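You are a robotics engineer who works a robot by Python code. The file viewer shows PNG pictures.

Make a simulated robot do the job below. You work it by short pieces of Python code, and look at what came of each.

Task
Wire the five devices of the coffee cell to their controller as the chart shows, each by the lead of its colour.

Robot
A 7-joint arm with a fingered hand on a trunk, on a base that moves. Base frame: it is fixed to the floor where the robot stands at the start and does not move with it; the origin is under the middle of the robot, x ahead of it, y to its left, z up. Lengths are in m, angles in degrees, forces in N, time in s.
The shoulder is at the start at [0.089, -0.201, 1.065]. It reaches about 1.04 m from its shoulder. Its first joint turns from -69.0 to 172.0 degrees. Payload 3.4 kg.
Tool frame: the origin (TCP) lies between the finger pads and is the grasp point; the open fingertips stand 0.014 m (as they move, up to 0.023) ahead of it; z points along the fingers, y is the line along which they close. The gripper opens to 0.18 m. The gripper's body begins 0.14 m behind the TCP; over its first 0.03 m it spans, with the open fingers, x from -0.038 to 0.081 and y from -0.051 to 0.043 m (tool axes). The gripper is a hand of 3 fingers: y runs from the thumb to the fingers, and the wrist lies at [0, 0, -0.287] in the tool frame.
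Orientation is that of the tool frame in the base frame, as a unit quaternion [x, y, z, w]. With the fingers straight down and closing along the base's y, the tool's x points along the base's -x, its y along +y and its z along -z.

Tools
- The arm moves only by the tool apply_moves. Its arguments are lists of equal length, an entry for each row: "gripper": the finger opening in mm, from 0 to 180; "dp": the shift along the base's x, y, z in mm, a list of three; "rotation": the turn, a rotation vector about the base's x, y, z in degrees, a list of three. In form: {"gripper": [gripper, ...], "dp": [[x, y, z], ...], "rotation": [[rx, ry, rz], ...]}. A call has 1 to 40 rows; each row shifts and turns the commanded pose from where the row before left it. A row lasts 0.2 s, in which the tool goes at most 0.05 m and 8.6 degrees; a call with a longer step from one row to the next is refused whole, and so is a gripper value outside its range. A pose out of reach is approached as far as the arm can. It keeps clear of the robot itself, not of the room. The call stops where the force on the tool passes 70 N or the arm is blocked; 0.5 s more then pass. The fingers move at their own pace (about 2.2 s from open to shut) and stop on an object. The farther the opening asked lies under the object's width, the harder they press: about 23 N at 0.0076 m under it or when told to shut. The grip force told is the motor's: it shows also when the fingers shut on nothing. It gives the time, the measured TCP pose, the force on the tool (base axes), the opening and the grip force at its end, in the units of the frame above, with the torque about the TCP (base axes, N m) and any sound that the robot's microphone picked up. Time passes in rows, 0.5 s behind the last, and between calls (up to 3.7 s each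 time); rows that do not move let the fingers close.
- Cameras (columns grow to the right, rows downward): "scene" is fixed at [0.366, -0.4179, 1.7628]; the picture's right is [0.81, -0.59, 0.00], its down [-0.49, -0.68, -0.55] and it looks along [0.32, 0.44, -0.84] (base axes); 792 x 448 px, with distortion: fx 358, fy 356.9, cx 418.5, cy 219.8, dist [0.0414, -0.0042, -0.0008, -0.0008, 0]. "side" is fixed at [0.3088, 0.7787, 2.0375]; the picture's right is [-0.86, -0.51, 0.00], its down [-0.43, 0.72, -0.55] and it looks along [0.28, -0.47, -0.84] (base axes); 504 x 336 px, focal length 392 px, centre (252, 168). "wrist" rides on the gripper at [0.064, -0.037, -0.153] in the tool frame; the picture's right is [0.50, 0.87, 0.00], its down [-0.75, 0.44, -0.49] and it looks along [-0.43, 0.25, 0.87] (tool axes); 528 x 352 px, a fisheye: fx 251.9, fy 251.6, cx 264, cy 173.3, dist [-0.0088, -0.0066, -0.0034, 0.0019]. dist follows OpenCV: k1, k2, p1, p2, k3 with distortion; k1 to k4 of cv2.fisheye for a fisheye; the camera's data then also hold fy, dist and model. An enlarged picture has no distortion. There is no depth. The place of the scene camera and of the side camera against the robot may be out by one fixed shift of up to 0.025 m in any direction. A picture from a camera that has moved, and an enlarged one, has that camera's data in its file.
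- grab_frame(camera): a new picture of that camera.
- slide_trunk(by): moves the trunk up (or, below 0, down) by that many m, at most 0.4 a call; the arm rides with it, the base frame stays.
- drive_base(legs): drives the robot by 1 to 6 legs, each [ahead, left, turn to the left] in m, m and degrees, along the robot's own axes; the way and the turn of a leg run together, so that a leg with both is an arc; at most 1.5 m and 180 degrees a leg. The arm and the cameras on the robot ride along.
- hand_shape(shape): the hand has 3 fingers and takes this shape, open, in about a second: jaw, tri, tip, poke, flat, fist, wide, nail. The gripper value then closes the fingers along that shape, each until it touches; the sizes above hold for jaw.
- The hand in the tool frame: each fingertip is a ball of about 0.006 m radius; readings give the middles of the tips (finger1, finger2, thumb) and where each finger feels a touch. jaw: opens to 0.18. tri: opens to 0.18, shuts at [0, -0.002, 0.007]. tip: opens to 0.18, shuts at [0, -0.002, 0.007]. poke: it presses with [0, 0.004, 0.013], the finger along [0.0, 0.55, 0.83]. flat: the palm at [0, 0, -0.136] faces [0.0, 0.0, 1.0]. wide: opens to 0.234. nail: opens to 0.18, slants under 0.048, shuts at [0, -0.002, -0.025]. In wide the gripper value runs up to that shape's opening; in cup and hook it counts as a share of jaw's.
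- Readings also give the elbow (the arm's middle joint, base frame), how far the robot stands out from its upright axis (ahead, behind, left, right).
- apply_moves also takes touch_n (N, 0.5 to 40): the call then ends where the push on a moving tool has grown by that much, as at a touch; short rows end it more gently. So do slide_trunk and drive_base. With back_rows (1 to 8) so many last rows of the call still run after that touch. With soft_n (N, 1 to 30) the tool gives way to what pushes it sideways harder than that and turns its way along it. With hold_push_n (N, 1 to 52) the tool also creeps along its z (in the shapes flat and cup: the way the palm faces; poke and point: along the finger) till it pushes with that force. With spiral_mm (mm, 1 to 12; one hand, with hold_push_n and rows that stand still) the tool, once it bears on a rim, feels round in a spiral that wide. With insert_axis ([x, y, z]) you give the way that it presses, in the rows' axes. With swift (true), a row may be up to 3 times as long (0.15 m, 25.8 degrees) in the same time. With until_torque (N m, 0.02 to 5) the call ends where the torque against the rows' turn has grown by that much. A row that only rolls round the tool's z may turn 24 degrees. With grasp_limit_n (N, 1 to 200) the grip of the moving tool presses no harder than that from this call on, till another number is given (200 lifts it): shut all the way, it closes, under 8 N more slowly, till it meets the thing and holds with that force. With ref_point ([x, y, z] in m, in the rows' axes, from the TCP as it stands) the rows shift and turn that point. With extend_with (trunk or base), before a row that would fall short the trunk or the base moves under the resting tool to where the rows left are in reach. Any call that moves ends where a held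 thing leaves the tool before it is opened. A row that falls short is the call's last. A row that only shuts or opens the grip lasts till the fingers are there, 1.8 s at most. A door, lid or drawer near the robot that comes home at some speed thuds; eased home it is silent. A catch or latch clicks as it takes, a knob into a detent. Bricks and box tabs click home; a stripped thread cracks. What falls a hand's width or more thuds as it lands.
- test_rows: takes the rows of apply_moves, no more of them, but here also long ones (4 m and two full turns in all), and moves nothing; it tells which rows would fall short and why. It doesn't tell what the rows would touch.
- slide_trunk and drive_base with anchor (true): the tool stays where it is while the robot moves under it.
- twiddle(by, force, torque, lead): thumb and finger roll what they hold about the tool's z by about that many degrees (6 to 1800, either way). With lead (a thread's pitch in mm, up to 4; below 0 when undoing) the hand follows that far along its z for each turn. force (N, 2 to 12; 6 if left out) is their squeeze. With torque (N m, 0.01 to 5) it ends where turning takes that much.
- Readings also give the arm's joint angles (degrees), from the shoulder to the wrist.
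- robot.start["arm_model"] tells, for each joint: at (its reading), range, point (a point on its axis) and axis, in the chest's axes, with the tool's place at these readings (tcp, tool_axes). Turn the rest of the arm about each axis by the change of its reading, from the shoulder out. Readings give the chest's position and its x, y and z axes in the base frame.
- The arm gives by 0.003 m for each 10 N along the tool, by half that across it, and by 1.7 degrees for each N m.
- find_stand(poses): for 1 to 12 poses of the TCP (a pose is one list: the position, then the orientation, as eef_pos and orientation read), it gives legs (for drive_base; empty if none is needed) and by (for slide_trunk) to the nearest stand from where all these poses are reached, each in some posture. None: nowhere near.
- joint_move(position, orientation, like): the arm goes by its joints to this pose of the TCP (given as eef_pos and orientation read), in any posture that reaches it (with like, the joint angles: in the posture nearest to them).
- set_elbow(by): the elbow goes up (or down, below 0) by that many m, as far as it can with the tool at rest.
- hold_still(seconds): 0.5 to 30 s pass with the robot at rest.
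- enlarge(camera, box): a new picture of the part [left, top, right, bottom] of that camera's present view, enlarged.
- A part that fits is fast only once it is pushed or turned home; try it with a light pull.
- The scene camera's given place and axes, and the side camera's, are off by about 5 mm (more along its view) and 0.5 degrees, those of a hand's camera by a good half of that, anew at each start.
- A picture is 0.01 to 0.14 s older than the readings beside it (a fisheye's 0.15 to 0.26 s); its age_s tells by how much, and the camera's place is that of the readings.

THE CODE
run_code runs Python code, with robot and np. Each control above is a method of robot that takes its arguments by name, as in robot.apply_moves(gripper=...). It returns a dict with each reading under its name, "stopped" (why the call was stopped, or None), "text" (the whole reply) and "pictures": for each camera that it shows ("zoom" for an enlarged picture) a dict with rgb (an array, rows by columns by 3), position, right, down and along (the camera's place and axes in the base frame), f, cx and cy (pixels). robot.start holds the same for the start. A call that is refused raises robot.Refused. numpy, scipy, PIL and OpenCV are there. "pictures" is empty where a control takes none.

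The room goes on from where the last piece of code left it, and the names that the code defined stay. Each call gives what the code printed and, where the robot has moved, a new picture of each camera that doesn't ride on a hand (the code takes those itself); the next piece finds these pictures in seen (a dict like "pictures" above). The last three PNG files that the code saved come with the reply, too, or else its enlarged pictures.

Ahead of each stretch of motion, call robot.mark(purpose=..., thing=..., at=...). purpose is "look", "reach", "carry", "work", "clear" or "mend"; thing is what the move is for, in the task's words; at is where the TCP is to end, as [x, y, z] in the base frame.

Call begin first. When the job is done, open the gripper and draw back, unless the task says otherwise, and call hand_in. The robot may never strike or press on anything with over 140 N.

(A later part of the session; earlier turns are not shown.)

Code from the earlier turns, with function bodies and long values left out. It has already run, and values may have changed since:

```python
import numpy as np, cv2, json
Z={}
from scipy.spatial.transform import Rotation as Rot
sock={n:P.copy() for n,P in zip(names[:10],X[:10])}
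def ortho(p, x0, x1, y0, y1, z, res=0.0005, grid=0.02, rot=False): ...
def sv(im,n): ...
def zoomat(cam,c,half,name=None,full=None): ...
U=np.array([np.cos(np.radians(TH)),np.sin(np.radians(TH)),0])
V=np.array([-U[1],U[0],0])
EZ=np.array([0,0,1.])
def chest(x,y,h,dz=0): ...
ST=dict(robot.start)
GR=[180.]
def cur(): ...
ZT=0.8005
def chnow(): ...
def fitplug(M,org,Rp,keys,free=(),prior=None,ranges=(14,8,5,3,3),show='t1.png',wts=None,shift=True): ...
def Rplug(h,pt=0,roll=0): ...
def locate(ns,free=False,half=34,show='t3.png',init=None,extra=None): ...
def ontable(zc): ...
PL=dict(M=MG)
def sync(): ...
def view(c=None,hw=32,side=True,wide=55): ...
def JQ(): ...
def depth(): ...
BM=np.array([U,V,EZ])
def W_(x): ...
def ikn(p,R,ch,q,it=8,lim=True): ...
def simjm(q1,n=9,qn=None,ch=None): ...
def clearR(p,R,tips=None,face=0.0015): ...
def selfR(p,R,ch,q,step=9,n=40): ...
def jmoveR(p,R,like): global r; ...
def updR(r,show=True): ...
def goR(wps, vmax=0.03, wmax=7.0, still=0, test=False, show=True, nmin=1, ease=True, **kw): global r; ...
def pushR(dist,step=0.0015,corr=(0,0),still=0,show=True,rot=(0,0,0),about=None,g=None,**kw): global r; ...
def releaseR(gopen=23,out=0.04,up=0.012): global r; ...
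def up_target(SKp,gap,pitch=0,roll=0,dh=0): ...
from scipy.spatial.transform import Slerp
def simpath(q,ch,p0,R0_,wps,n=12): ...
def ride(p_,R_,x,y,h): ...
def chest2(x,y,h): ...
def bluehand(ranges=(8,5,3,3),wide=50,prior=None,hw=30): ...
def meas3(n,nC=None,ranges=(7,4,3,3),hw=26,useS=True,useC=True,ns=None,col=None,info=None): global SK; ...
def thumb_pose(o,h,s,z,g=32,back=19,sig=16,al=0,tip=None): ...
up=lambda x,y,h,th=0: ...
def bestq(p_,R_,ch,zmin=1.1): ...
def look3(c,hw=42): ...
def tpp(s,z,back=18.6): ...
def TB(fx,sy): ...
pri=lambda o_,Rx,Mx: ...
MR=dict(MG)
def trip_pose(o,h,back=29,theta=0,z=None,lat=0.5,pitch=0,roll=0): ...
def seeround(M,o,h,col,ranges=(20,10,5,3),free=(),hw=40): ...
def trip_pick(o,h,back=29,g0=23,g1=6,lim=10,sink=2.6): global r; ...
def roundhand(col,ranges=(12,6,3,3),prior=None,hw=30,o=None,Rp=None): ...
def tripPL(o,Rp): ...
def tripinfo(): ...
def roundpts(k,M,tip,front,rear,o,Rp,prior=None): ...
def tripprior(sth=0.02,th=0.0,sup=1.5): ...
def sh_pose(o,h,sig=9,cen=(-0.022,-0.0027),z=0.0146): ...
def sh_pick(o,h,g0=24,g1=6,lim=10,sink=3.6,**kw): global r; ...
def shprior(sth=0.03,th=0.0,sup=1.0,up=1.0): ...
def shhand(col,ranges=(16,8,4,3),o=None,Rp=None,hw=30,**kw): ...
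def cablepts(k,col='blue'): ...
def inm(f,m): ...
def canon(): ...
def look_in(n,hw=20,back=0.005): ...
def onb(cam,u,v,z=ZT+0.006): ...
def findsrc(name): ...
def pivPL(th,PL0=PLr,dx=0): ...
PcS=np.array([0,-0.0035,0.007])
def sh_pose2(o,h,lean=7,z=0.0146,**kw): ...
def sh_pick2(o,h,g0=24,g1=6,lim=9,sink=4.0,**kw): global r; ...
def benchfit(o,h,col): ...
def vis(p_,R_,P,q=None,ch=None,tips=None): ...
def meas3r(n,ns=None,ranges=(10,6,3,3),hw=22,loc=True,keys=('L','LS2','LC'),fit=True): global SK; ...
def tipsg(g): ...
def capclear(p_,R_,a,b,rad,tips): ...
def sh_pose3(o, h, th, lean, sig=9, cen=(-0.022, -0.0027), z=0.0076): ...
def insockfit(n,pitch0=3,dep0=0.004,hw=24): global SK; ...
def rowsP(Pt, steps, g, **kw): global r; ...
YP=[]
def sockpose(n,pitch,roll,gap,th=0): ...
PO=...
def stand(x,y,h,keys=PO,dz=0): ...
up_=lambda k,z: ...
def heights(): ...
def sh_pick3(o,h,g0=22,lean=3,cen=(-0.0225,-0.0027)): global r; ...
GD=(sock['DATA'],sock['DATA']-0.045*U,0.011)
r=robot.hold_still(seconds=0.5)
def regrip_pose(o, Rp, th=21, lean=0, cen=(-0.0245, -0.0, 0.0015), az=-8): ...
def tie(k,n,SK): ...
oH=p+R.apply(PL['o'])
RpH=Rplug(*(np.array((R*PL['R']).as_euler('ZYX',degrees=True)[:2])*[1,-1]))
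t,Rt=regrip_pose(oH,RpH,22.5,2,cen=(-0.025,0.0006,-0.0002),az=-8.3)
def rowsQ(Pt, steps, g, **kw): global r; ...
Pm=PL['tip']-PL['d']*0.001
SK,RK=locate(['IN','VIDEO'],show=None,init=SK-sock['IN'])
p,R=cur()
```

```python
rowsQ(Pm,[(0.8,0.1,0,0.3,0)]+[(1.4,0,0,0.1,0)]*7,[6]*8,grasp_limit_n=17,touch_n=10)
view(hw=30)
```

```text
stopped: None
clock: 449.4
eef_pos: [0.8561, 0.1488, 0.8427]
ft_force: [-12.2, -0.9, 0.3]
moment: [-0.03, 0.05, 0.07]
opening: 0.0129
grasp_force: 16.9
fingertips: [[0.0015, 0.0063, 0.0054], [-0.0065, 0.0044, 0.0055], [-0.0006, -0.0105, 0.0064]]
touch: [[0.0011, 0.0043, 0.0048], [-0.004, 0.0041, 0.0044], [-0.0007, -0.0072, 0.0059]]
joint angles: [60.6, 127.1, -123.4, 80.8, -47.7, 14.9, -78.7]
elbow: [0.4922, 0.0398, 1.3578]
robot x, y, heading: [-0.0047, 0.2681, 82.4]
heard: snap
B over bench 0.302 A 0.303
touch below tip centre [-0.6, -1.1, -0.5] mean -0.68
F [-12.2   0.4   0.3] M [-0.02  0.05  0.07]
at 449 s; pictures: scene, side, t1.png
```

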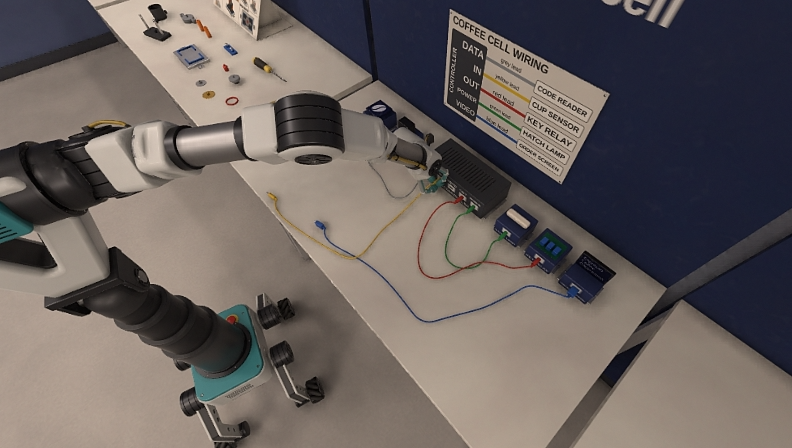

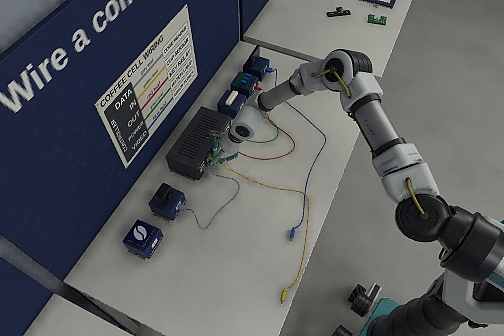

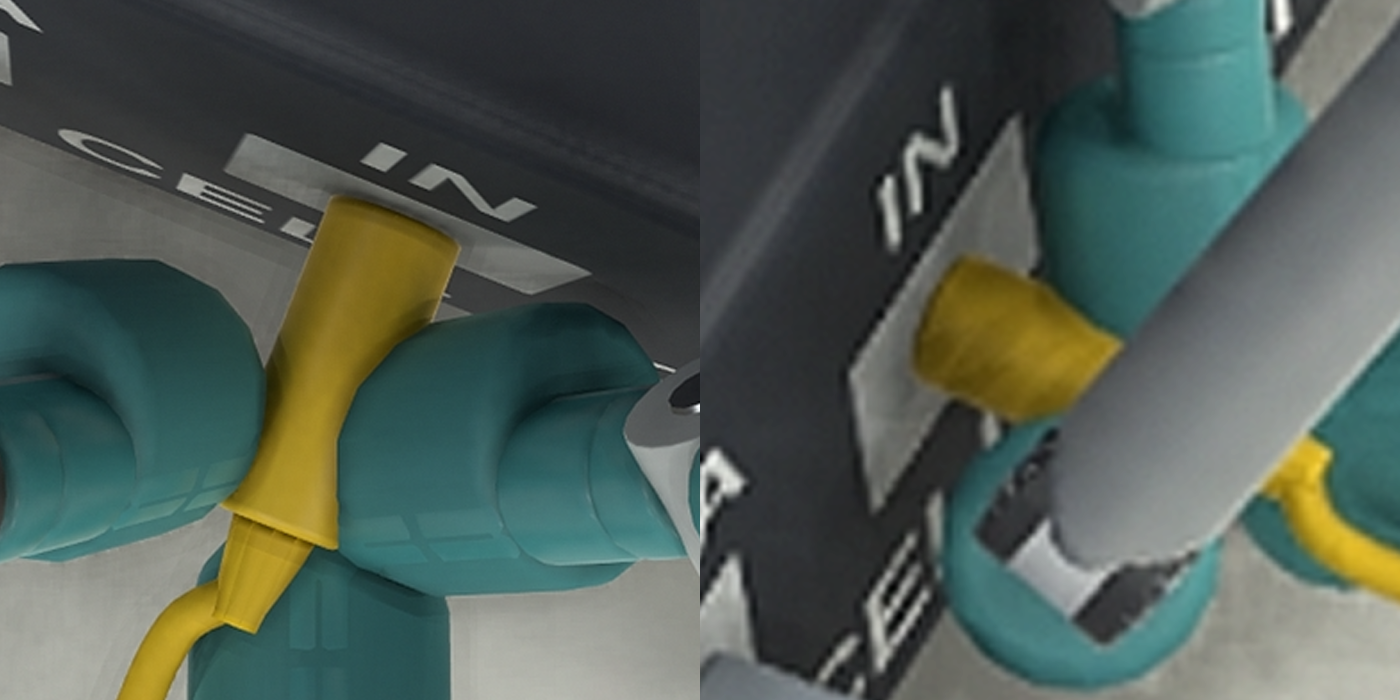

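```python
pushR(-0.012,step=0.003,still=2); view(hw=30)
```

```text
stopped: None
clock: 450.9
eef_pos: [0.8529, 0.1493, 0.8436]
ft_force: [3.0, 0.2, -1.4]
mean force: [2.6, 0.35, -0.75]
moment: [0.01, 0.02, 0.0]
opening: 0.0117
grasp_force: 17.0
fingertips: [[0.0005, 0.0069, 0.0042], [-0.004, 0.0044, 0.0044], [-0.0006, -0.0106, 0.0056]]
touch: [[0.0001, 0.0049, 0.0044], [-0.0019, 0.0029, 0.0056], [0.0014, -0.0077, 0.0052]]
joint angles: [58.7, 127.9, -123.0, 83.1, -48.2, 12.7, -77.3]
elbow: [0.486, 0.0392, 1.3678]
robot x, y, heading: [-0.0046, 0.2681, 82.4]
B over bench 0.303 A 0.303
F(in,left,up) [ 2.6  0.1 -0.8] M [0.01 0.02 0.  ]
at 451 s; pictures: scene, side, t1.png
```

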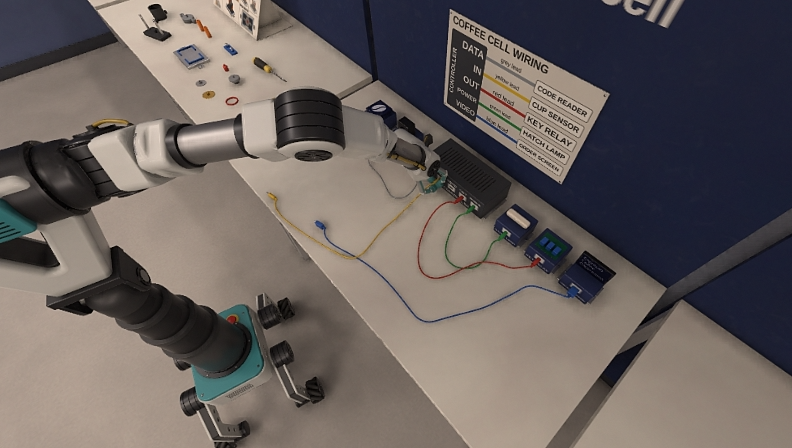

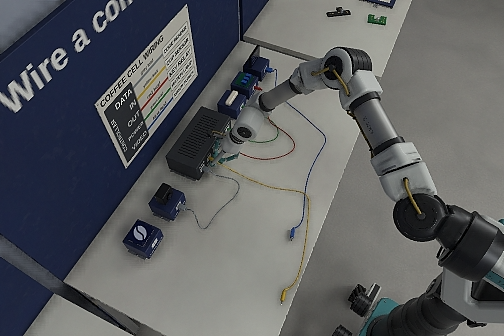

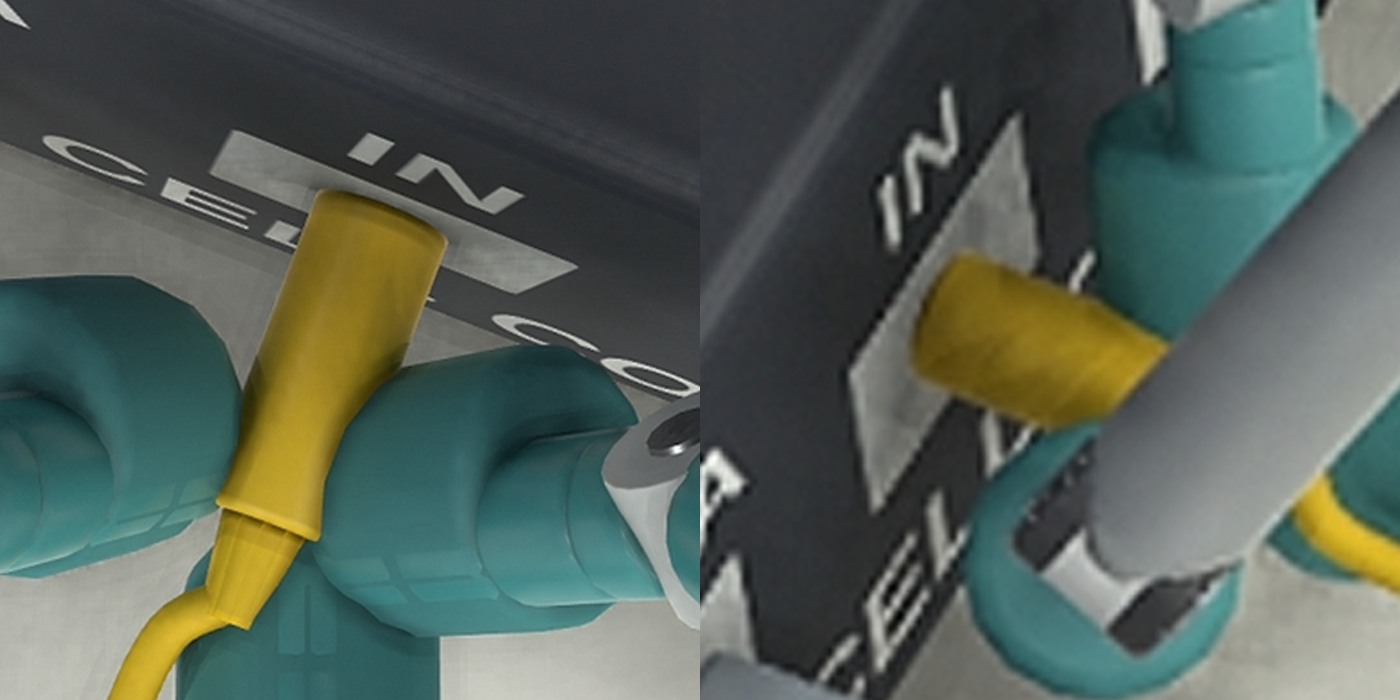

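```python
TP9=[[0.0061,0.0057,0.0055],[-0.0053,0.0065,0.0049],[0.0002,-0.0118,0.0069]]; on0=np.array([0.0255,-0.0085,0.008]); ch=chnow()
for ro in (0,-10,-15,-20,-25):
    t_,R_=sockpose('CUP',1,ro,-0.0153); b=bestq(t_,R_,ch); t2,R2_=sockpose('CUP',10,ro,0.004); b2=bestq(t2,R2_,ch)
    print(ro,clearR(t_,R_,TP9),None if b is None else (b[0].round(0),round(b[1])),None if b2 is None else (round(b2[1]),vis(t2,R2_,sock['CUP'],b2[0],ch,TP9)))
PO['CUP']=sockpose('CUP',1,-24,-0.0153); PO['CUPa']=sockpose('CUP',10,-24,0.006)
for s_ in ((0.0,0.33,88),(0.0,0.38,86),(-0.02,0.40,86),(0.02,0.30,92),(-0.03,0.45,84),(0.02,0.25,97),(0.0,0.3,95)): print(s_,stand(*s_,keys=['Y2','CUP','CUPa','B0','B20','VID']))
```

```text
0 {'CUP': (-2.9, 0), 'table': 44.4, 'palm': 186.5, 'wrist': 203.3} (array([-40., 101.,  -7.,  53., -50.,  59., -51.]), 26) (53, [(-6.9, 11), (-0.5, 87)])
-10 {'CUP': (-0.6, 0), 'table': 41.4, 'palm': 191.6, 'wrist': 200.9} (array([-57., 115., -13.,  50., -30.,  59., -53.]), 9) (27, [(-0.4, 11), (-27.1, 90)])
-15 {'CUP': (0.3, 0), 'table': 39.7, 'palm': 192.4, 'wrist': 197.4} (array([-64., 120., -15.,  47., -24.,  61., -53.]), 2) (16, [(3.1, 10), (-43.9, 92)])
-20 {'CUP': (1.2, 0), 'table': 38.0, 'palm': 192.0, 'wrist': 192.4} None (9, [(6.2, 10), (-31.7, 90)])
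-25 {'CUP': (1.7, 0), 'table': 36.3, 'palm': 190.5, 'wrist': 185.8} None (2, [(9.0, 9), (-18.2, 90)])
(0.0, 0.33, 88) {'Y2': 10, 'CUP': 21, 'CUPa': 46, 'B0': 21, 'B20': 1, 'VID': 9}
(0.0, 0.38, 86) {'Y2': 8, 'CUP': 41, 'CUPa': 46, 'B0': 24, 'B20': None, 'VID': 8}
(-0.02, 0.4, 86) {'Y2': 10, 'CUP': 42, 'CUPa': 46, 'B0': 3, 'B20': None, 'VID': 8}
(0.02, 0.3, 92) {'Y2': 8, 'CUP': 39, 'CUPa': 45, 'B0': 17, 'B20': 28, 'VID': 6}
(-0.03, 0.45, 84) {'Y2': 12, 'CUP': 47, 'CUPa': 46, 'B0': 2, 'B20': None, 'VID': 9}
(0.02, 0.25, 97) {'Y2': 12, 'CUP': 36, 'CUPa': 46, 'B0': 14, 'B20': 26, 'VID': 5}
(0.0, 0.3, 95) {'Y2': 11, 'CUP': 42, 'CUPa': 46, 'B0': 21, 'B20': 32, 'VID': 4}
at 451 s; pictures: none, as the robot has not moved
```

```python
c=YP[1][0]; Z['A1']=zoomat('scene',c,16); Z['A2']=zoomat('side',c,18)
oY,Rp_,_=fitplug(MR,YP[1][0],Rplug(YP[1][1]),['A1','A2'],prior=ontable(ZT+0.006),ranges=(14,8,4,3),show='t1.png'); hY=Rp_.as_euler('ZYX',degrees=True)[0]
tY,RY=sh_pose2(oY,hY,lean=3); tU,_=sh_pose2(oY,hY,lean=3,z=0.033); bq=bestq(tU,RY,ch); print(bq)
tC,RC=sockpose('CUP',12,-3,0.004); sl=Slerp([0,1],Rot.concatenate([RY,RC]))
for W_y in ([(np.array([0.43,0.39,0.90]),sl(0.05)),(np.array([0.50,0.22,0.95]),sl(0.3)),(np.array([0.63,0.20,0.92]),sl(0.6)),(np.array([0.72,0.42,0.88]),sl(0.9)),(tC-0.04*U+[0,0,0.01],RC),(tC,RC)],):
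    for a in simpath(bq[0],ch,tY,RY,W_y): print(a)
    for a,b in W_y: x=bestq(a,b,ch); print('  best',None if x is None else (x[0].round(0),round(x[1])))
w=robot.grab_frame(camera='side')['pictures']['side']; sv(ortho(w,0.30,1.0,-0.25,0.65,ZT+0.004,res=0.0007,grid=0.05),'t2.png')
```

```text
front [0.4013 0.4592 0.8065] heading 105.4 pitch 0.0  pts [76, 83] med res 0.38 offs mm [[0.1, -0.0]] {}
(array([-22.2593, 124.288 , -32.1539, 128.3298, -90.7642,  25.0053, -69.9588]), np.float64(15.670196756793075), np.float64(1.4384508017913689), np.float64(0.31606967077214554))
(array([ -1., 134., -56., 135., -75.,  22., -89.]), 9, 3, np.float64(0.305), np.float64(0.0))
(array([  34.,  153., -102.,  133.,  -63.,   27., -117.]), -6, 5, np.float64(0.388), np.float64(0.0))
(array([  34.,  143., -105.,  115.,  -51.,   24., -102.]), -6, 2, np.float64(0.406), np.float64(0.0))
(array([-13., 128., -61.,  99., -35.,  20., -56.]), 6, 4, np.float64(0.37), np.float64(0.0))
(array([-35., 126., -41.,  85., -28.,  25., -45.]), 19, 2, np.float64(0.341), np.float64(0.0))
(array([-39., 122., -37.,  76., -26.,  29., -49.]), 21, 1, np.float64(0.331), np.float64(0.0))
  best (array([ 43., 121., -76., 135., -91.,  54., -82.]), 9)
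  best None
  best (array([  16.,  142., -107.,  124.,   -0.,   10., -149.]), 5)
  best (array([ 68., 112., -91.,  94., -94.,  63., -29.]), 35)
  best (array([ 56.,  96., -79.,  79., -95.,  64., -19.]), 51)
  best (array([ 31.,  94., -56.,  69., -90.,  62., -26.]), 53)
at 451 s; pictures: t1.png, t2.png
```

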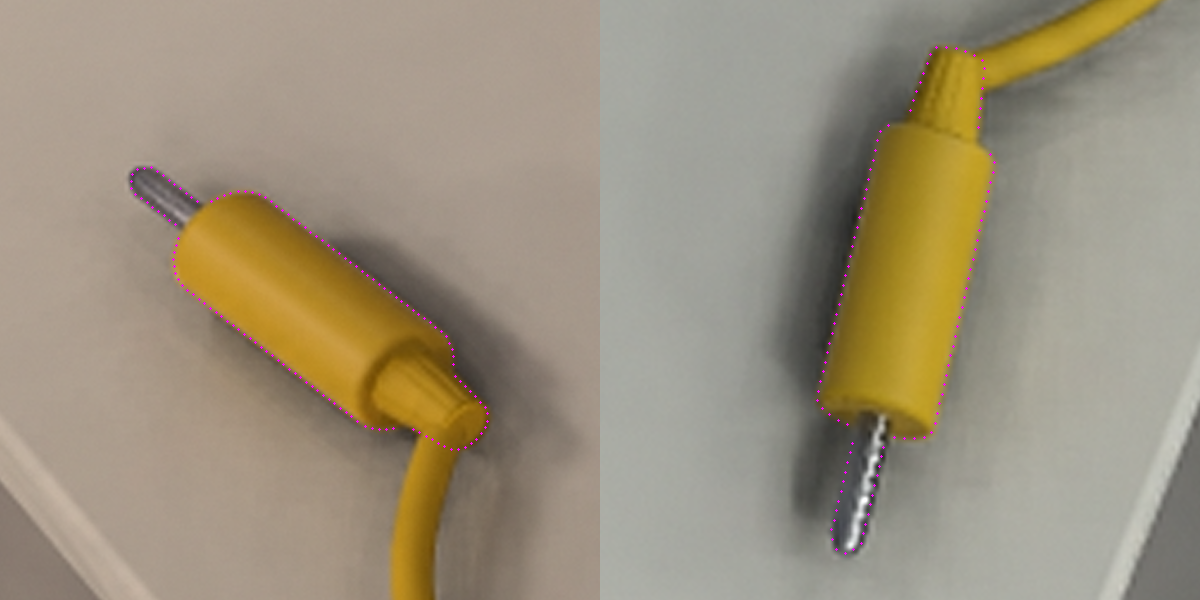

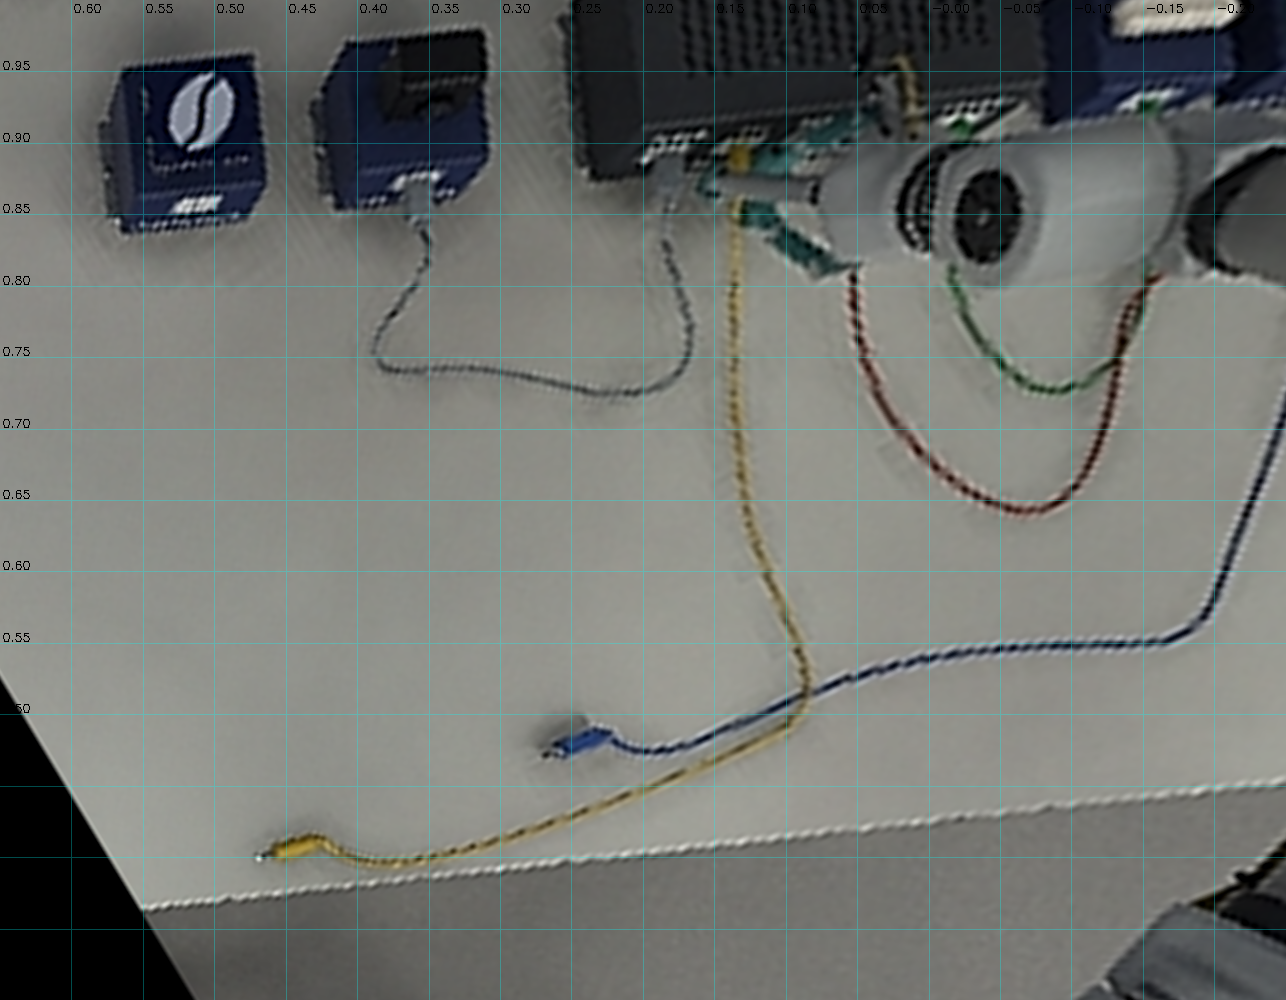

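```python
print(findsrc('chest')); print(chest(0,0,0)[1],chest2(0,0,0)[1]); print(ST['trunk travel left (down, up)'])
bx,by,bh=ST['robot x, y, heading']
PO.update(Y2=(tY,RY),H1=(np.array([0.44,0.36,1.0]),sl(0.1)),H2=(np.array([0.52,0.25,1.08]),sl(0.35)),H3=(np.array([0.66,0.28,1.0]),sl(0.7)),CUPa=(tC,RC),CUPl=sockpose('CUP',1,-3,-0.009))
for dz in (0,0.08,0.12,0.16): print(dz,stand(bx,by,bh,keys=['Y2','H1','H2','H3','CUPa','CUPl','CUP20','B0','B20','VID'],dz=dz))
for tl in (15,30):
    for ax,nm_ in (([0,1,0],'wrist+x'),([1,0,0],'wrist-y'),([-1,0,0],'wrist+y')):
        PO['T1']=(PO['H1'][0],Rot.from_rotvec(np.array(ax)*np.radians(tl))*PO['H1'][1]); PO['T2']=(PO['H2'][0],Rot.from_rotvec(np.array(ax)*np.radians(tl))*PO['H2'][1]); print(tl,nm_,stand(bx,by,bh,keys=['T1','T2']))
for tl in (25,45,60):
    PO['T1']=(PO['H1'][0],Rot.from_rotvec(np.array([0,-1,0])*np.radians(tl))*PO['H1'][1]); PO['T2']=(PO['H2'][0],Rot.from_rotvec(np.array([0,-1,0])*np.radians(tl))*PO['H2'][1]); print(tl,'wrist-x',stand(bx,by,bh,keys=['T1','T2']))
```

```text
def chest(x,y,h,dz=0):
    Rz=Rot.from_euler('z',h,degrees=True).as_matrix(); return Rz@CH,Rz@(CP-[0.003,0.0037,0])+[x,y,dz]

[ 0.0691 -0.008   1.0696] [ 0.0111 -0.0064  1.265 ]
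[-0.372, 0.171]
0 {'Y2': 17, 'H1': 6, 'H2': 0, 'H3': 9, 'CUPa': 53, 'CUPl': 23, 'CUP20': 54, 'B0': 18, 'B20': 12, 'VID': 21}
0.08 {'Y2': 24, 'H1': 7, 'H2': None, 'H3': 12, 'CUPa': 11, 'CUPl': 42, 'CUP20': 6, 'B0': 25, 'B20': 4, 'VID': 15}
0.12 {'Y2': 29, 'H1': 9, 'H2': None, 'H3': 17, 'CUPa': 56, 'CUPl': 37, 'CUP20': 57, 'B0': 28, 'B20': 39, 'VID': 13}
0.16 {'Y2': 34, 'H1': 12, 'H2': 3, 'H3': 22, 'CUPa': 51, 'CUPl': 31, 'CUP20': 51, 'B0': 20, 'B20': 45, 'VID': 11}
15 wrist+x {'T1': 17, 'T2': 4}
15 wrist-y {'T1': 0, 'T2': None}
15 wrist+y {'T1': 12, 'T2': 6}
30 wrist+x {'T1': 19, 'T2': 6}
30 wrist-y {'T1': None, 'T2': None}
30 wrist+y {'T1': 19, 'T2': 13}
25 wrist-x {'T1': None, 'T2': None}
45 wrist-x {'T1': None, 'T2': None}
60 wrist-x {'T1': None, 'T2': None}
at 451 s; pictures: none, as the robot has not moved
```

```python
posts=[s for seed_ in ([-20,110,-20,120,-80,45,-100],) for s in selfR(tY,RY,ch,seed_,step=14,n=10) if s[2]>1.1 and s[1]>12]
posts.sort(key=lambda s:s[0][0]); print([(s[0].round(0).tolist(),round(s[1])) for s in posts])
def carry_wps(tx,ty,hz=1.01,y2=0.21,u=(0.05,0.3,0.6,0.92)):
    Tl=lambda k:Rot.from_rotvec(np.array([-ty,tx,0])*np.radians(1)*k)
    return [(np.array([0.435,0.40,0.90]),Tl(0.45)*sl(u[0])),(np.array([0.50,y2+0.02,hz]),Tl(1)*sl(u[1])),(np.array([0.63,y2,hz-0.03]),Tl(0.7)*sl(u[2])),(np.array([0.715,0.43,0.885]),Tl(0.1)*sl(u[3])),(tC-0.04*U+[0,0,0.01],RC),(tC,RC)]
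out=[]
for s in posts[::2]:
    for tx,ty in ((0,0),(20,0),(0,20),(15,15),(25,15),(10,30),(25,25)):
        for u in ((0.05,0.3,0.6,0.92),(0,0.05,0.4,0.9)):
            sp=simpath(s[0],ch,tY,RY,carry_wps(tx,ty,u=u),n=6); out.append((min(a[1] for a in sp),s[0].round(0).tolist(),tx,ty,u,sp[-1][0].tolist(),max(a[2] for a in sp)))
out.sort(key=lambda x:-x[0])
for x in out[:10]: print(x)
```

```text
[([-33.0, 129.0, -28.0, 127.0, -93.0, 17.0, -64.0], 17), ([-26.0, 122.0, -29.0, 127.0, -95.0, 26.0, -66.0], 17), ([-8.0, 110.0, -38.0, 127.0, -98.0, 40.0, -70.0], 17), ([2.0, 107.0, -45.0, 127.0, -100.0, 45.0, -71.0], 17), ([12.0, 105.0, -53.0, 127.0, -101.0, 48.0, -72.0], 17), ([23.0, 103.0, -61.0, 127.0, -101.0, 51.0, -73.0], 17), ([33.0, 102.0, -70.0, 127.0, -102.0, 54.0, -74.0], 17), ([44.0, 102.0, -79.0, 127.0, -103.0, 56.0, -75.0], 17), ([54.0, 102.0, -88.0, 127.0, -103.0, 58.0, -75.0], 17), ([64.0, 102.0, -97.0, 127.0, -104.0, 60.0, -76.0], 17), ([75.0, 102.0, -106.0, 127.0, -105.0, 63.0, -77.0], 17), ([85.0, 103.0, -115.0, 127.0, -105.0, 65.0, -78.0], 17)]
(16, [54.0, 102.0, -88.0, 127.0, -103.0, 58.0, -75.0], 25, 25, (0, 0.05, 0.4, 0.9), [47.0, 93.0, -71.0, 69.0, -91.0, 63.0, -26.0], 14)
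(14, [33.0, 102.0, -70.0, 127.0, -102.0, 54.0, -74.0], 25, 25, (0, 0.05, 0.4, 0.9), [3.0, 96.0, -33.0, 69.0, -85.0, 58.0, -26.0], 16)
(14, [54.0, 102.0, -88.0, 127.0, -103.0, 58.0, -75.0], 10, 30, (0, 0.05, 0.4, 0.9), [60.0, 93.0, -82.0, 69.0, -92.0, 63.0, -26.0], 12)
(14, [54.0, 102.0, -88.0, 127.0, -103.0, 58.0, -75.0], 25, 25, (0.05, 0.3, 0.6, 0.92), [49.0, 93.0, -72.0, 69.0, -91.0, 63.0, -26.0], 10)
(13, [54.0, 102.0, -88.0, 127.0, -103.0, 58.0, -75.0], 10, 30, (0.05, 0.3, 0.6, 0.92), [61.0, 93.0, -84.0, 69.0, -92.0, 64.0, -26.0], 8)
(12, [12.0, 105.0, -53.0, 127.0, -101.0, 48.0, -72.0], 25, 25, (0, 0.05, 0.4, 0.9), [-34.0, 116.0, -32.0, 73.0, -43.0, 35.0, -40.0], 14)
(12, [33.0, 102.0, -70.0, 127.0, -102.0, 54.0, -74.0], 10, 30, (0, 0.05, 0.4, 0.9), [29.0, 94.0, -54.0, 69.0, -89.0, 61.0, -26.0], 13)
(12, [33.0, 102.0, -70.0, 127.0, -102.0, 54.0, -74.0], 25, 25, (0.05, 0.3, 0.6, 0.92), [10.0, 95.0, -38.0, 69.0, -86.0, 59.0, -26.0], 12)
(12, [75.0, 102.0, -106.0, 127.0, -105.0, 63.0, -77.0], 25, 15, (0, 0.05, 0.4, 0.9), [71.0, 93.0, -93.0, 69.0, -93.0, 64.0, -26.0], 14)
(11, [-8.0, 110.0, -38.0, 127.0, -98.0, 40.0, -70.0], 25, 25, (0, 0.05, 0.4, 0.9), [-40.0, 123.0, -37.0, 76.0, -24.0, 29.0, -51.0], 12)
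at 451 s; pictures: none, as the robot has not moved
```

```python
p,R=cur(); zt=R.apply([0,0,1]); robot.mark(purpose='clear',thing='yellow plug seated in IN',at=[float(x) for x in p-0.010*U-zt*0.05+EZ*0.02])
releaseR(23,out=0.05,up=0.02)
tU,_=sh_pose2(oY,hY,lean=3,z=0.045); qU,e=ikn(tU,RY,ch,np.array([54,104,-88,128,-101,58,-75.]),30); print(qU.round(0),e); simjm(qU)
view(c=SK-0.02*U,hw=45,wide=60)
```

```text
stopped: None
clock: 453.0
eef_pos: [0.8186, 0.1452, 0.9081]
ft_force: [-0.1, -0.2, 0.8]
moment: [0.0, 0.0, 0.02]
opening: 0.0211
grasp_force: 0.1
fingertips: [[0.0158, 0.0088, 0.0081], [-0.015, 0.0091, 0.0081], [-0.0001, -0.0177, 0.0075]]
joint angles: [49.9, 136.3, -115.3, 93.1, -49.3, 13.9, -75.1]
elbow: [0.4518, 0.0303, 1.4283]
robot x, y, heading: [-0.0046, 0.2681, 82.4]
B over bench 0.366 A 0.365
[  55.  105.  -85.  129. -100.   61.  -77.] 1.5474803899315778e-06
   [0.815 0.143 0.909] z-axis [ 0.44  0.09 -0.89] elbow [0.46 0.03 1.42] A [0.69 0.12 1.17] B [0.7  0.05 1.17] lowest 0.893
   [0.754 0.224 0.872] z-axis [ 0.29  0.15 -0.95] elbow [0.48 0.04 1.41] A [0.67 0.18 1.14] B [0.7  0.12 1.14] lowest 0.855
   [0.688 0.288 0.847] z-axis [ 0.14  0.18 -0.97] elbow [0.49 0.05 1.39] A [0.65 0.24 1.13] B [0.69 0.18 1.12] lowest 0.831
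   [0.621 0.336 0.833] z-axis [ 0.01  0.17 -0.99] elbow [0.51 0.07 1.38] A [0.62 0.29 1.12] B [0.67 0.24 1.11] lowest 0.818
   [0.56  0.37  0.827] z-axis [-0.08  0.13 -0.99] elbow [0.53 0.09 1.36] A [0.58 0.33 1.11] B [0.64 0.3  1.1 ] lowest 0.812
   [0.507 0.393 0.826] z-axis [-0.13  0.08 -0.99] elbow [0.54 0.1  1.35] A [0.54 0.37 1.11] B [0.61 0.35 1.1 ] lowest 0.812
   [0.465 0.41  0.83 ] z-axis [-0.14  0.03 -0.99] elbow [0.55 0.12 1.33] A [0.5  0.4  1.11] B [0.57 0.4  1.1 ] lowest 0.815
   [0.433 0.423 0.836] z-axis [-0.11 -0.01 -0.99] elbow [0.56 0.14 1.32] A [0.46 0.43 1.12] B [0.53 0.43 1.11] lowest 0.821
   [0.41  0.438 0.844] z-axis [-0.05 -0.01 -1.  ] elbow [0.57 0.16 1.3 ] A [0.42 0.44 1.13] B [0.49 0.46 1.13] lowest 0.83
at 453 s; pictures: scene, side, t1.png
```

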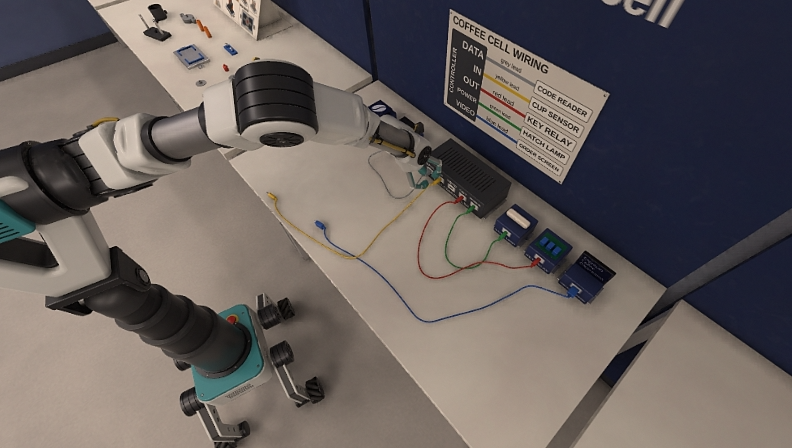

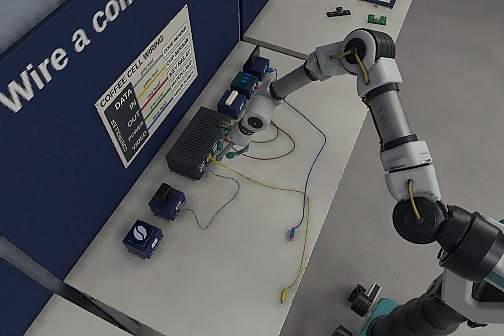

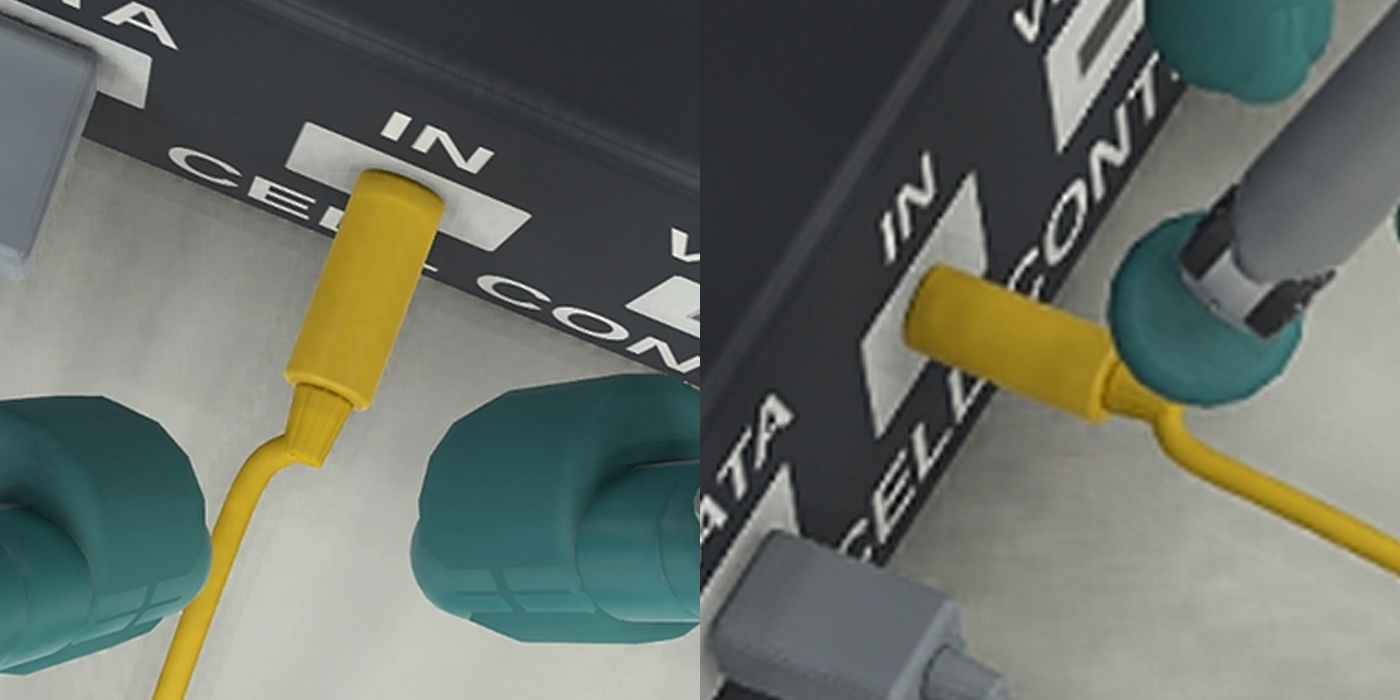

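```python
tU,_=sh_pose2(oY,hY,lean=3,z=0.068); qU,e=ikn(tU,RY,ch,np.array([54,104,-88,128,-101,58,-75.]),30); print(qU.round(0))
robot.mark(purpose='reach',thing='yellow lead, second plug',at=[float(x) for x in tY])
jmoveR(tU,RY,qU)
t,Rt=sh_pose2(oY,hY,lean=3,z=0.029,cen=(-0.024,-0.0027)); goR([(t,Rt,22)],vmax=0.014,still=3,show=False)
oY,hY=seeround(MR,oY,hY,'yellow'); print(oY,hY)
```

```text
[ 57. 107. -83. 131. -97.  64. -78.]
stopped: None
clock: 455.6
eef_pos: [0.4088, 0.4389, 0.8688]
ft_force: [-0.4, -0.7, 0.6]
moment: [0.03, -0.01, 0.0]
opening: 0.0211
grasp_force: 0.0
fingertips: [[0.0158, 0.0088, 0.0081], [-0.015, 0.0091, 0.0081], [-0.0001, -0.0177, 0.0075]]
joint angles: [55.5, 107.0, -82.1, 131.6, -97.6, 63.5, -77.4]
elbow: [0.5611, 0.156, 1.319]
robot x, y, heading: [-0.0046, 0.2681, 82.4]
B over bench 0.355 A 0.358
B over bench 0.314 A 0.317
sync: moved [-0.1 -1.7  0.2] deg 0.26
front [0.4049 0.4588 0.8065] heading 105.2 pitch -0.0  pts [121] med res 0.56 offs mm [] {}
[0.4049 0.4588 0.8065] 105.20626002743994
at 457 s; pictures: scene, side, t1.png
```

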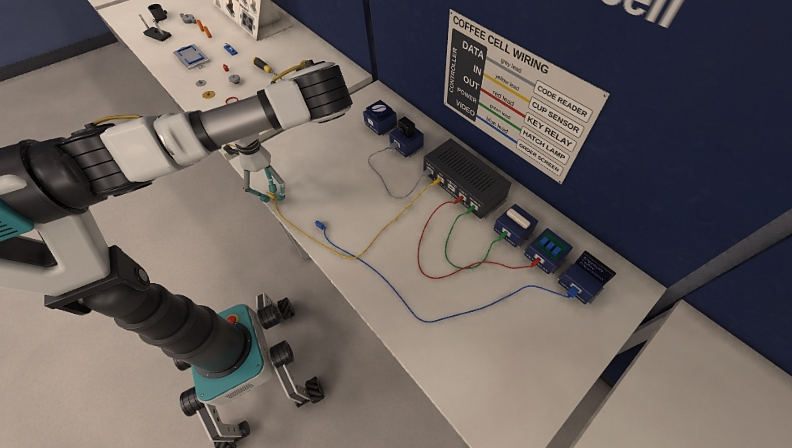

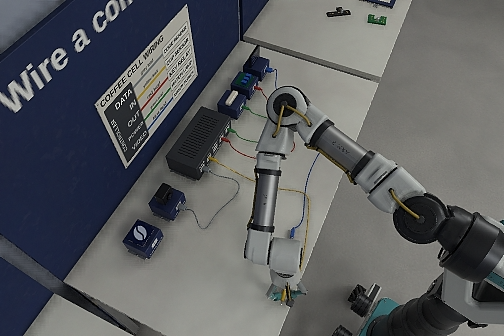

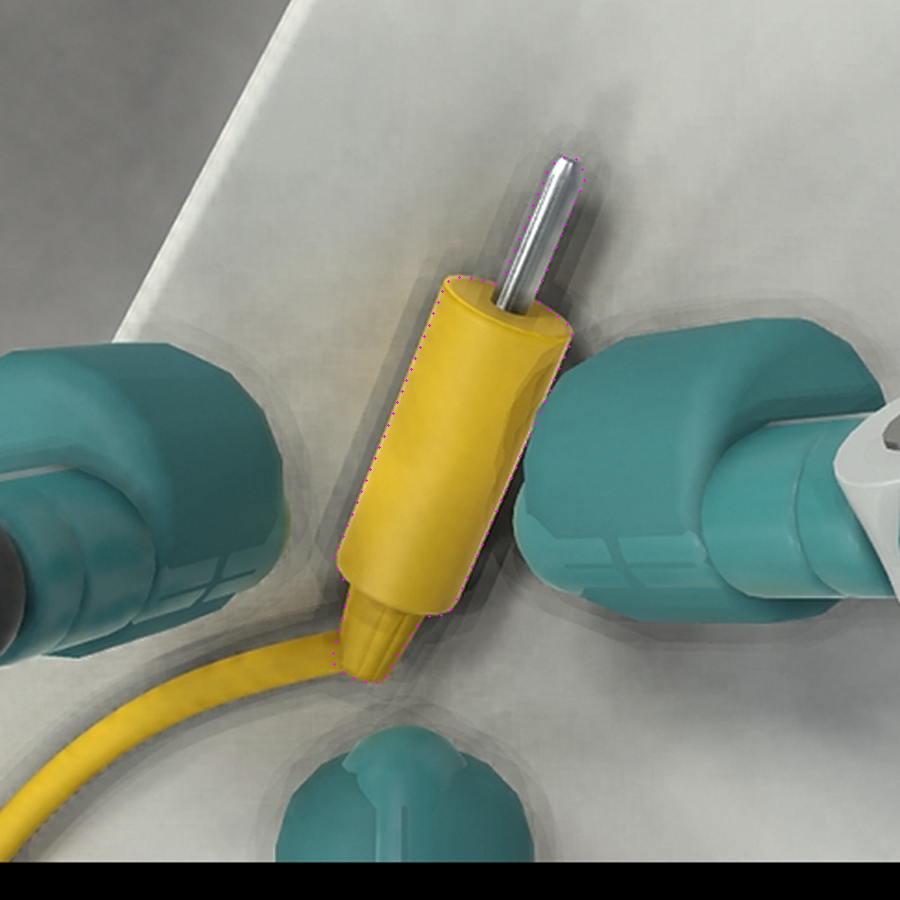

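```python
sh_pick3(oY,hY,cen=(-0.0253,-0.0027))
r=robot.apply_moves(gripper=[6]*3,dp=[[0,0,0]]*3,rotation=[[0,0,0]]*3,grasp_limit_n=6.5); updR(r); depth(); heights()
o,Rp=benchfit(oY,hY-1,'yellow')
```

```text
stopped: stopped in row 5: the force on the tool changed by as much as was asked; the commanded pose now lies on the row's line, as far along as the tool got
clock: 458.9
eef_pos: [0.4143, 0.4368, 0.8156]
ft_force: [0.3, 0.4, 0.5]
moment: [0.0, -0.02, 0.02]
opening: 0.0217
grasp_force: 0.0
fingertips: [[0.0147, 0.0096, 0.0072], [-0.0146, 0.0092, 0.0063], [-0.0001, -0.0177, 0.0075]]
touch: [[0.0124, 0.012, 0.015], [-0.0126, 0.0118, 0.0151], -]
joint angles: [51.5, 102.5, -86.4, 127.4, -103.3, 57.0, -75.6]
elbow: [0.569, 0.1811, 1.3016]
robot x, y, heading: [-0.0047, 0.2681, 82.4]
B over bench 0.301 A 0.304
stopped: None
clock: 461.1
eef_pos: [0.4123, 0.4361, 0.8124]
ft_force: [0.1, -0.1, 7.4]
moment: [-0.01, -0.03, 0.02]
opening: 0.015
grasp_force: 1.8
fingertips: [[0.0102, 0.007, 0.0064], [-0.0094, 0.0064, 0.0053], [-0.0001, -0.0131, 0.0078]]
touch: [[0.008, 0.006, 0.0101], [-0.0074, 0.006, 0.0107], [0.0015, -0.0094, 0.008]]
joint angles: [51.3, 102.4, -86.5, 127.4, -103.6, 56.8, -75.3]
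elbow: [0.5701, 0.1825, 1.301]
robot x, y, heading: [-0.0047, 0.2681, 82.4]
B over bench 0.299 A 0.302
touch below tip centre [3.7, 5.4, 0.2] mean 2.38
tip heights [5.1, 6.4, 4.8]
stopped: None
clock: 461.8
eef_pos: [0.4131, 0.4355, 0.8142]
ft_force: [-0.6, 0.2, 5.6]
mean force: [-0.17, -0.69, 7.06]
moment: [-0.01, 0.04, 0.02]
opening: 0.0135
grasp_force: 6.6
fingertips: [[0.0073, 0.0059, 0.0058], [-0.0057, 0.006, 0.0063], [-0.0001, -0.0131, 0.0078]]
touch: [[0.0057, 0.0029, 0.0078], [-0.0043, 0.0035, 0.0075], [0.0001, -0.0087, 0.007]]
joint angles: [51.3, 102.3, -86.5, 127.4, -103.6, 56.7, -75.4]
elbow: [0.5692, 0.1825, 1.2981]
robot x, y, heading: [-0.0047, 0.2681, 82.4]
B over bench 0.298 A 0.302
touch below tip centre [2.0, 1.2, -0.8] mean 0.4
tip heights [7.5, 7.1, 6.6]
sync: moved [-0.3  0.6 -1.8] deg 0.32
front [0.4033 0.4601 0.8054] heading 103.1 pitch 0.0  pts [81] med res 0.22 offs mm [] {}
theta 0.0 azimuth 353.4 tips (ahead,left,up) [[-18.9, -10.2, 1.4], [-31.9, -8.8, 0.9], [-24.1, 9.6, -0.6]]
at 462 s; pictures: scene, side, t1.png
```

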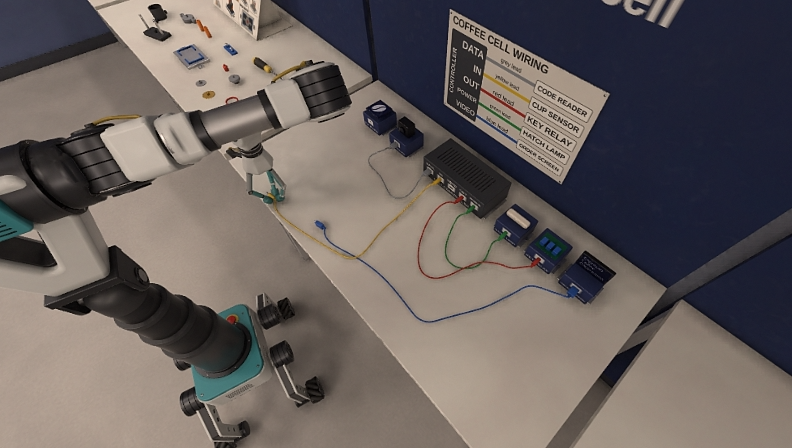

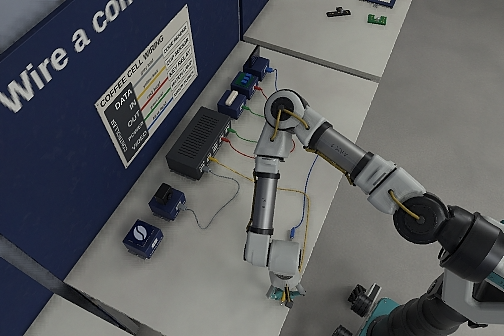

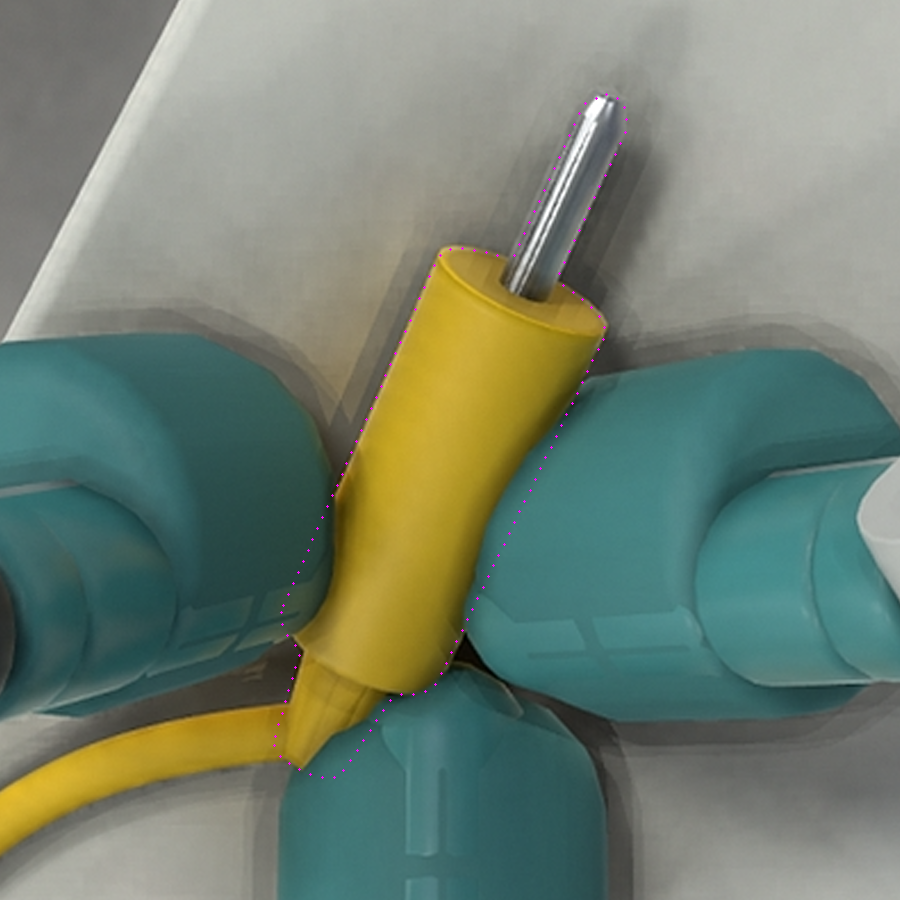

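```python
SK=sock['CUP']+np.array([2.5,0,-0.5])@BM/1000; p,R=cur(); tC,RC=up_target(SK,0.007,13,-3); tC=tC+[0,0,0.0025]; sl=Slerp([0,1],Rot.concatenate([R,RC]))
for tx,ty in ((10,30),(20,25),(15,20)):
    wps=[(a,b,None) for a,b in carry_wps(tx,ty,hz=1.015,y2=0.20,u=(0.03,0.2,0.55,0.92))]
    sp=simpath(JQ(),chnow(),p,R,[(a,b) for a,b,_ in wps],n=8); print(tx,ty,[(a[1],a[2]) for a in sp],sp[-1][0],vis(tC,RC,SK,sp[-1][0],chnow()))
    goR(wps,vmax=0.036,wmax=7.5,test=True)
print(clearR(tC,RC))
```

```text
10 30 [(18, 4), (14, 3), (11, 3), (14, 7), (40, 2), (51, 1)] [ 57.  93. -80.  69. -93.  63. -27.] [(-2.4, 11), (-5.5, 90)]
29 every row is in reach
20 25 [(18, 4), (13, 4), (11, 3), (14, 8), (39, 2), (51, 1)] [ 47.  93. -71.  69. -92.  62. -27.] [(-2.4, 11), (-5.5, 90)]
29 every row is in reach
15 20 [(18, 4), (7, 4), (7, 3), (11, 8), (39, 2), (51, 1)] [ 48.  93. -72.  69. -92.  62. -27.] [(-2.4, 11), (-5.5, 90)]
29 every row is in reach
{'CUP': (15.5, 0), 'table': 34.6, 'palm': 168.9, 'wrist': 191.0}
at 462 s; pictures: scene, side
```

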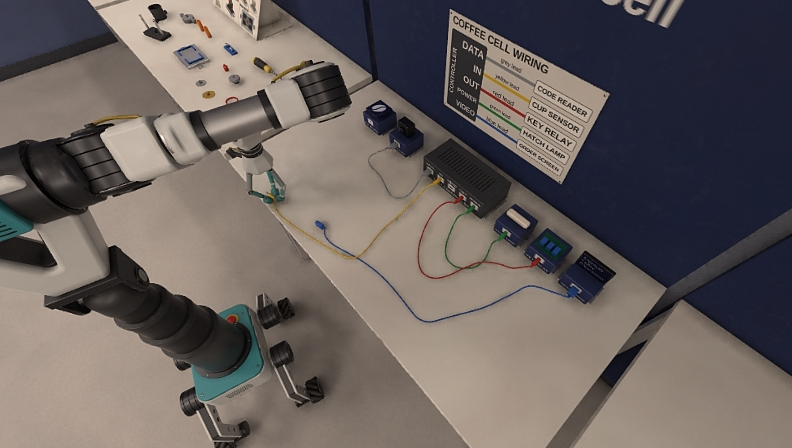

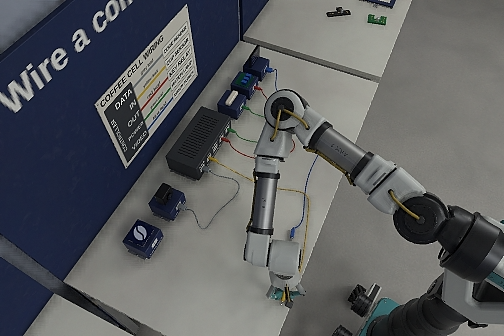

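```python
robot.mark(purpose='carry',thing='yellow lead plug to CUP SENSOR socket',at=[float(x) for x in tC])
r=robot.apply_moves(gripper=[6]*4,dp=[[0,0,2.5],[0,0,2.5],[0,0,3],[0,0,7]],rotation=[[0,0,0]]*4); updR(r,False); depth()
if not r['stopped']:
    wps=[(a,b,None) for a,b in carry_wps(15,27,hz=1.015,y2=0.20,u=(0.03,0.2,0.55,0.92))]
    goR(wps,vmax=0.035,wmax=7.5,still=4,grasp_limit_n=4); depth()
    if not r['stopped']: meas3r('CUP',['CUP'],ranges=(14,8,4,3,3),hw=26)
```

```text
B over bench 0.311 A 0.314
touch below tip centre [1.3, 1.2, -0.3] mean 0.48
stopped: None
clock: 470.2
eef_pos: [0.7944, 0.5121, 0.8395]
ft_force: [0.1, -0.1, 0.1]
mean force: [0.24, -0.08, -0.07]
moment: [0.03, -0.03, 0.0]
opening: 0.0131
grasp_force: 3.7
fingertips: [[0.0073, 0.0059, 0.0058], [-0.006, 0.0059, 0.0062], [-0.0001, -0.0131, 0.0078]]
touch: [[0.0063, 0.0018, 0.0074], [-0.0045, 0.0017, 0.0076], [0.0014, -0.0091, 0.0068]]
joint angles: [51.6, 94.0, -75.2, 71.7, -93.4, 62.3, -24.8]
elbow: [0.5816, 0.2283, 1.27]
robot x, y, heading: [-0.0047, 0.2681, 82.4]
B over bench 0.337 A 0.322
touch below tip centre [1.6, 1.4, -1.0] mean 0.25
sync: moved [-0.8  2.1  0.5] deg 0.16
locate CUP shift (in,left,up) mm [2.3  1.24 0.2 ] turn deg [0.07 0.07 0.02] size 30.1 21.9 med res 0.07 [56]
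LS2 tied [-0.5   0.75] 31
LC tied [0.75 0.25] 35
front [0.8202 0.5209 0.8375] heading 9.1 pitch 13.3  pts [107, 8, 25] med res 0.38 offs mm [[-0.0, 0.0], [-0.0, -0.0]] {}
theta -0.3 azimuth 350.7 tips (ahead,left,up) [[-19.8, -9.9, 2.7], [-32.9, -7.8, 2.3], [-24.0, 10.0, 0.7]]
tip rel (in,left,up) [-7.8   1.2  -0.16]
at 470 s; pictures: scene, side, t1.png, t2.png
```

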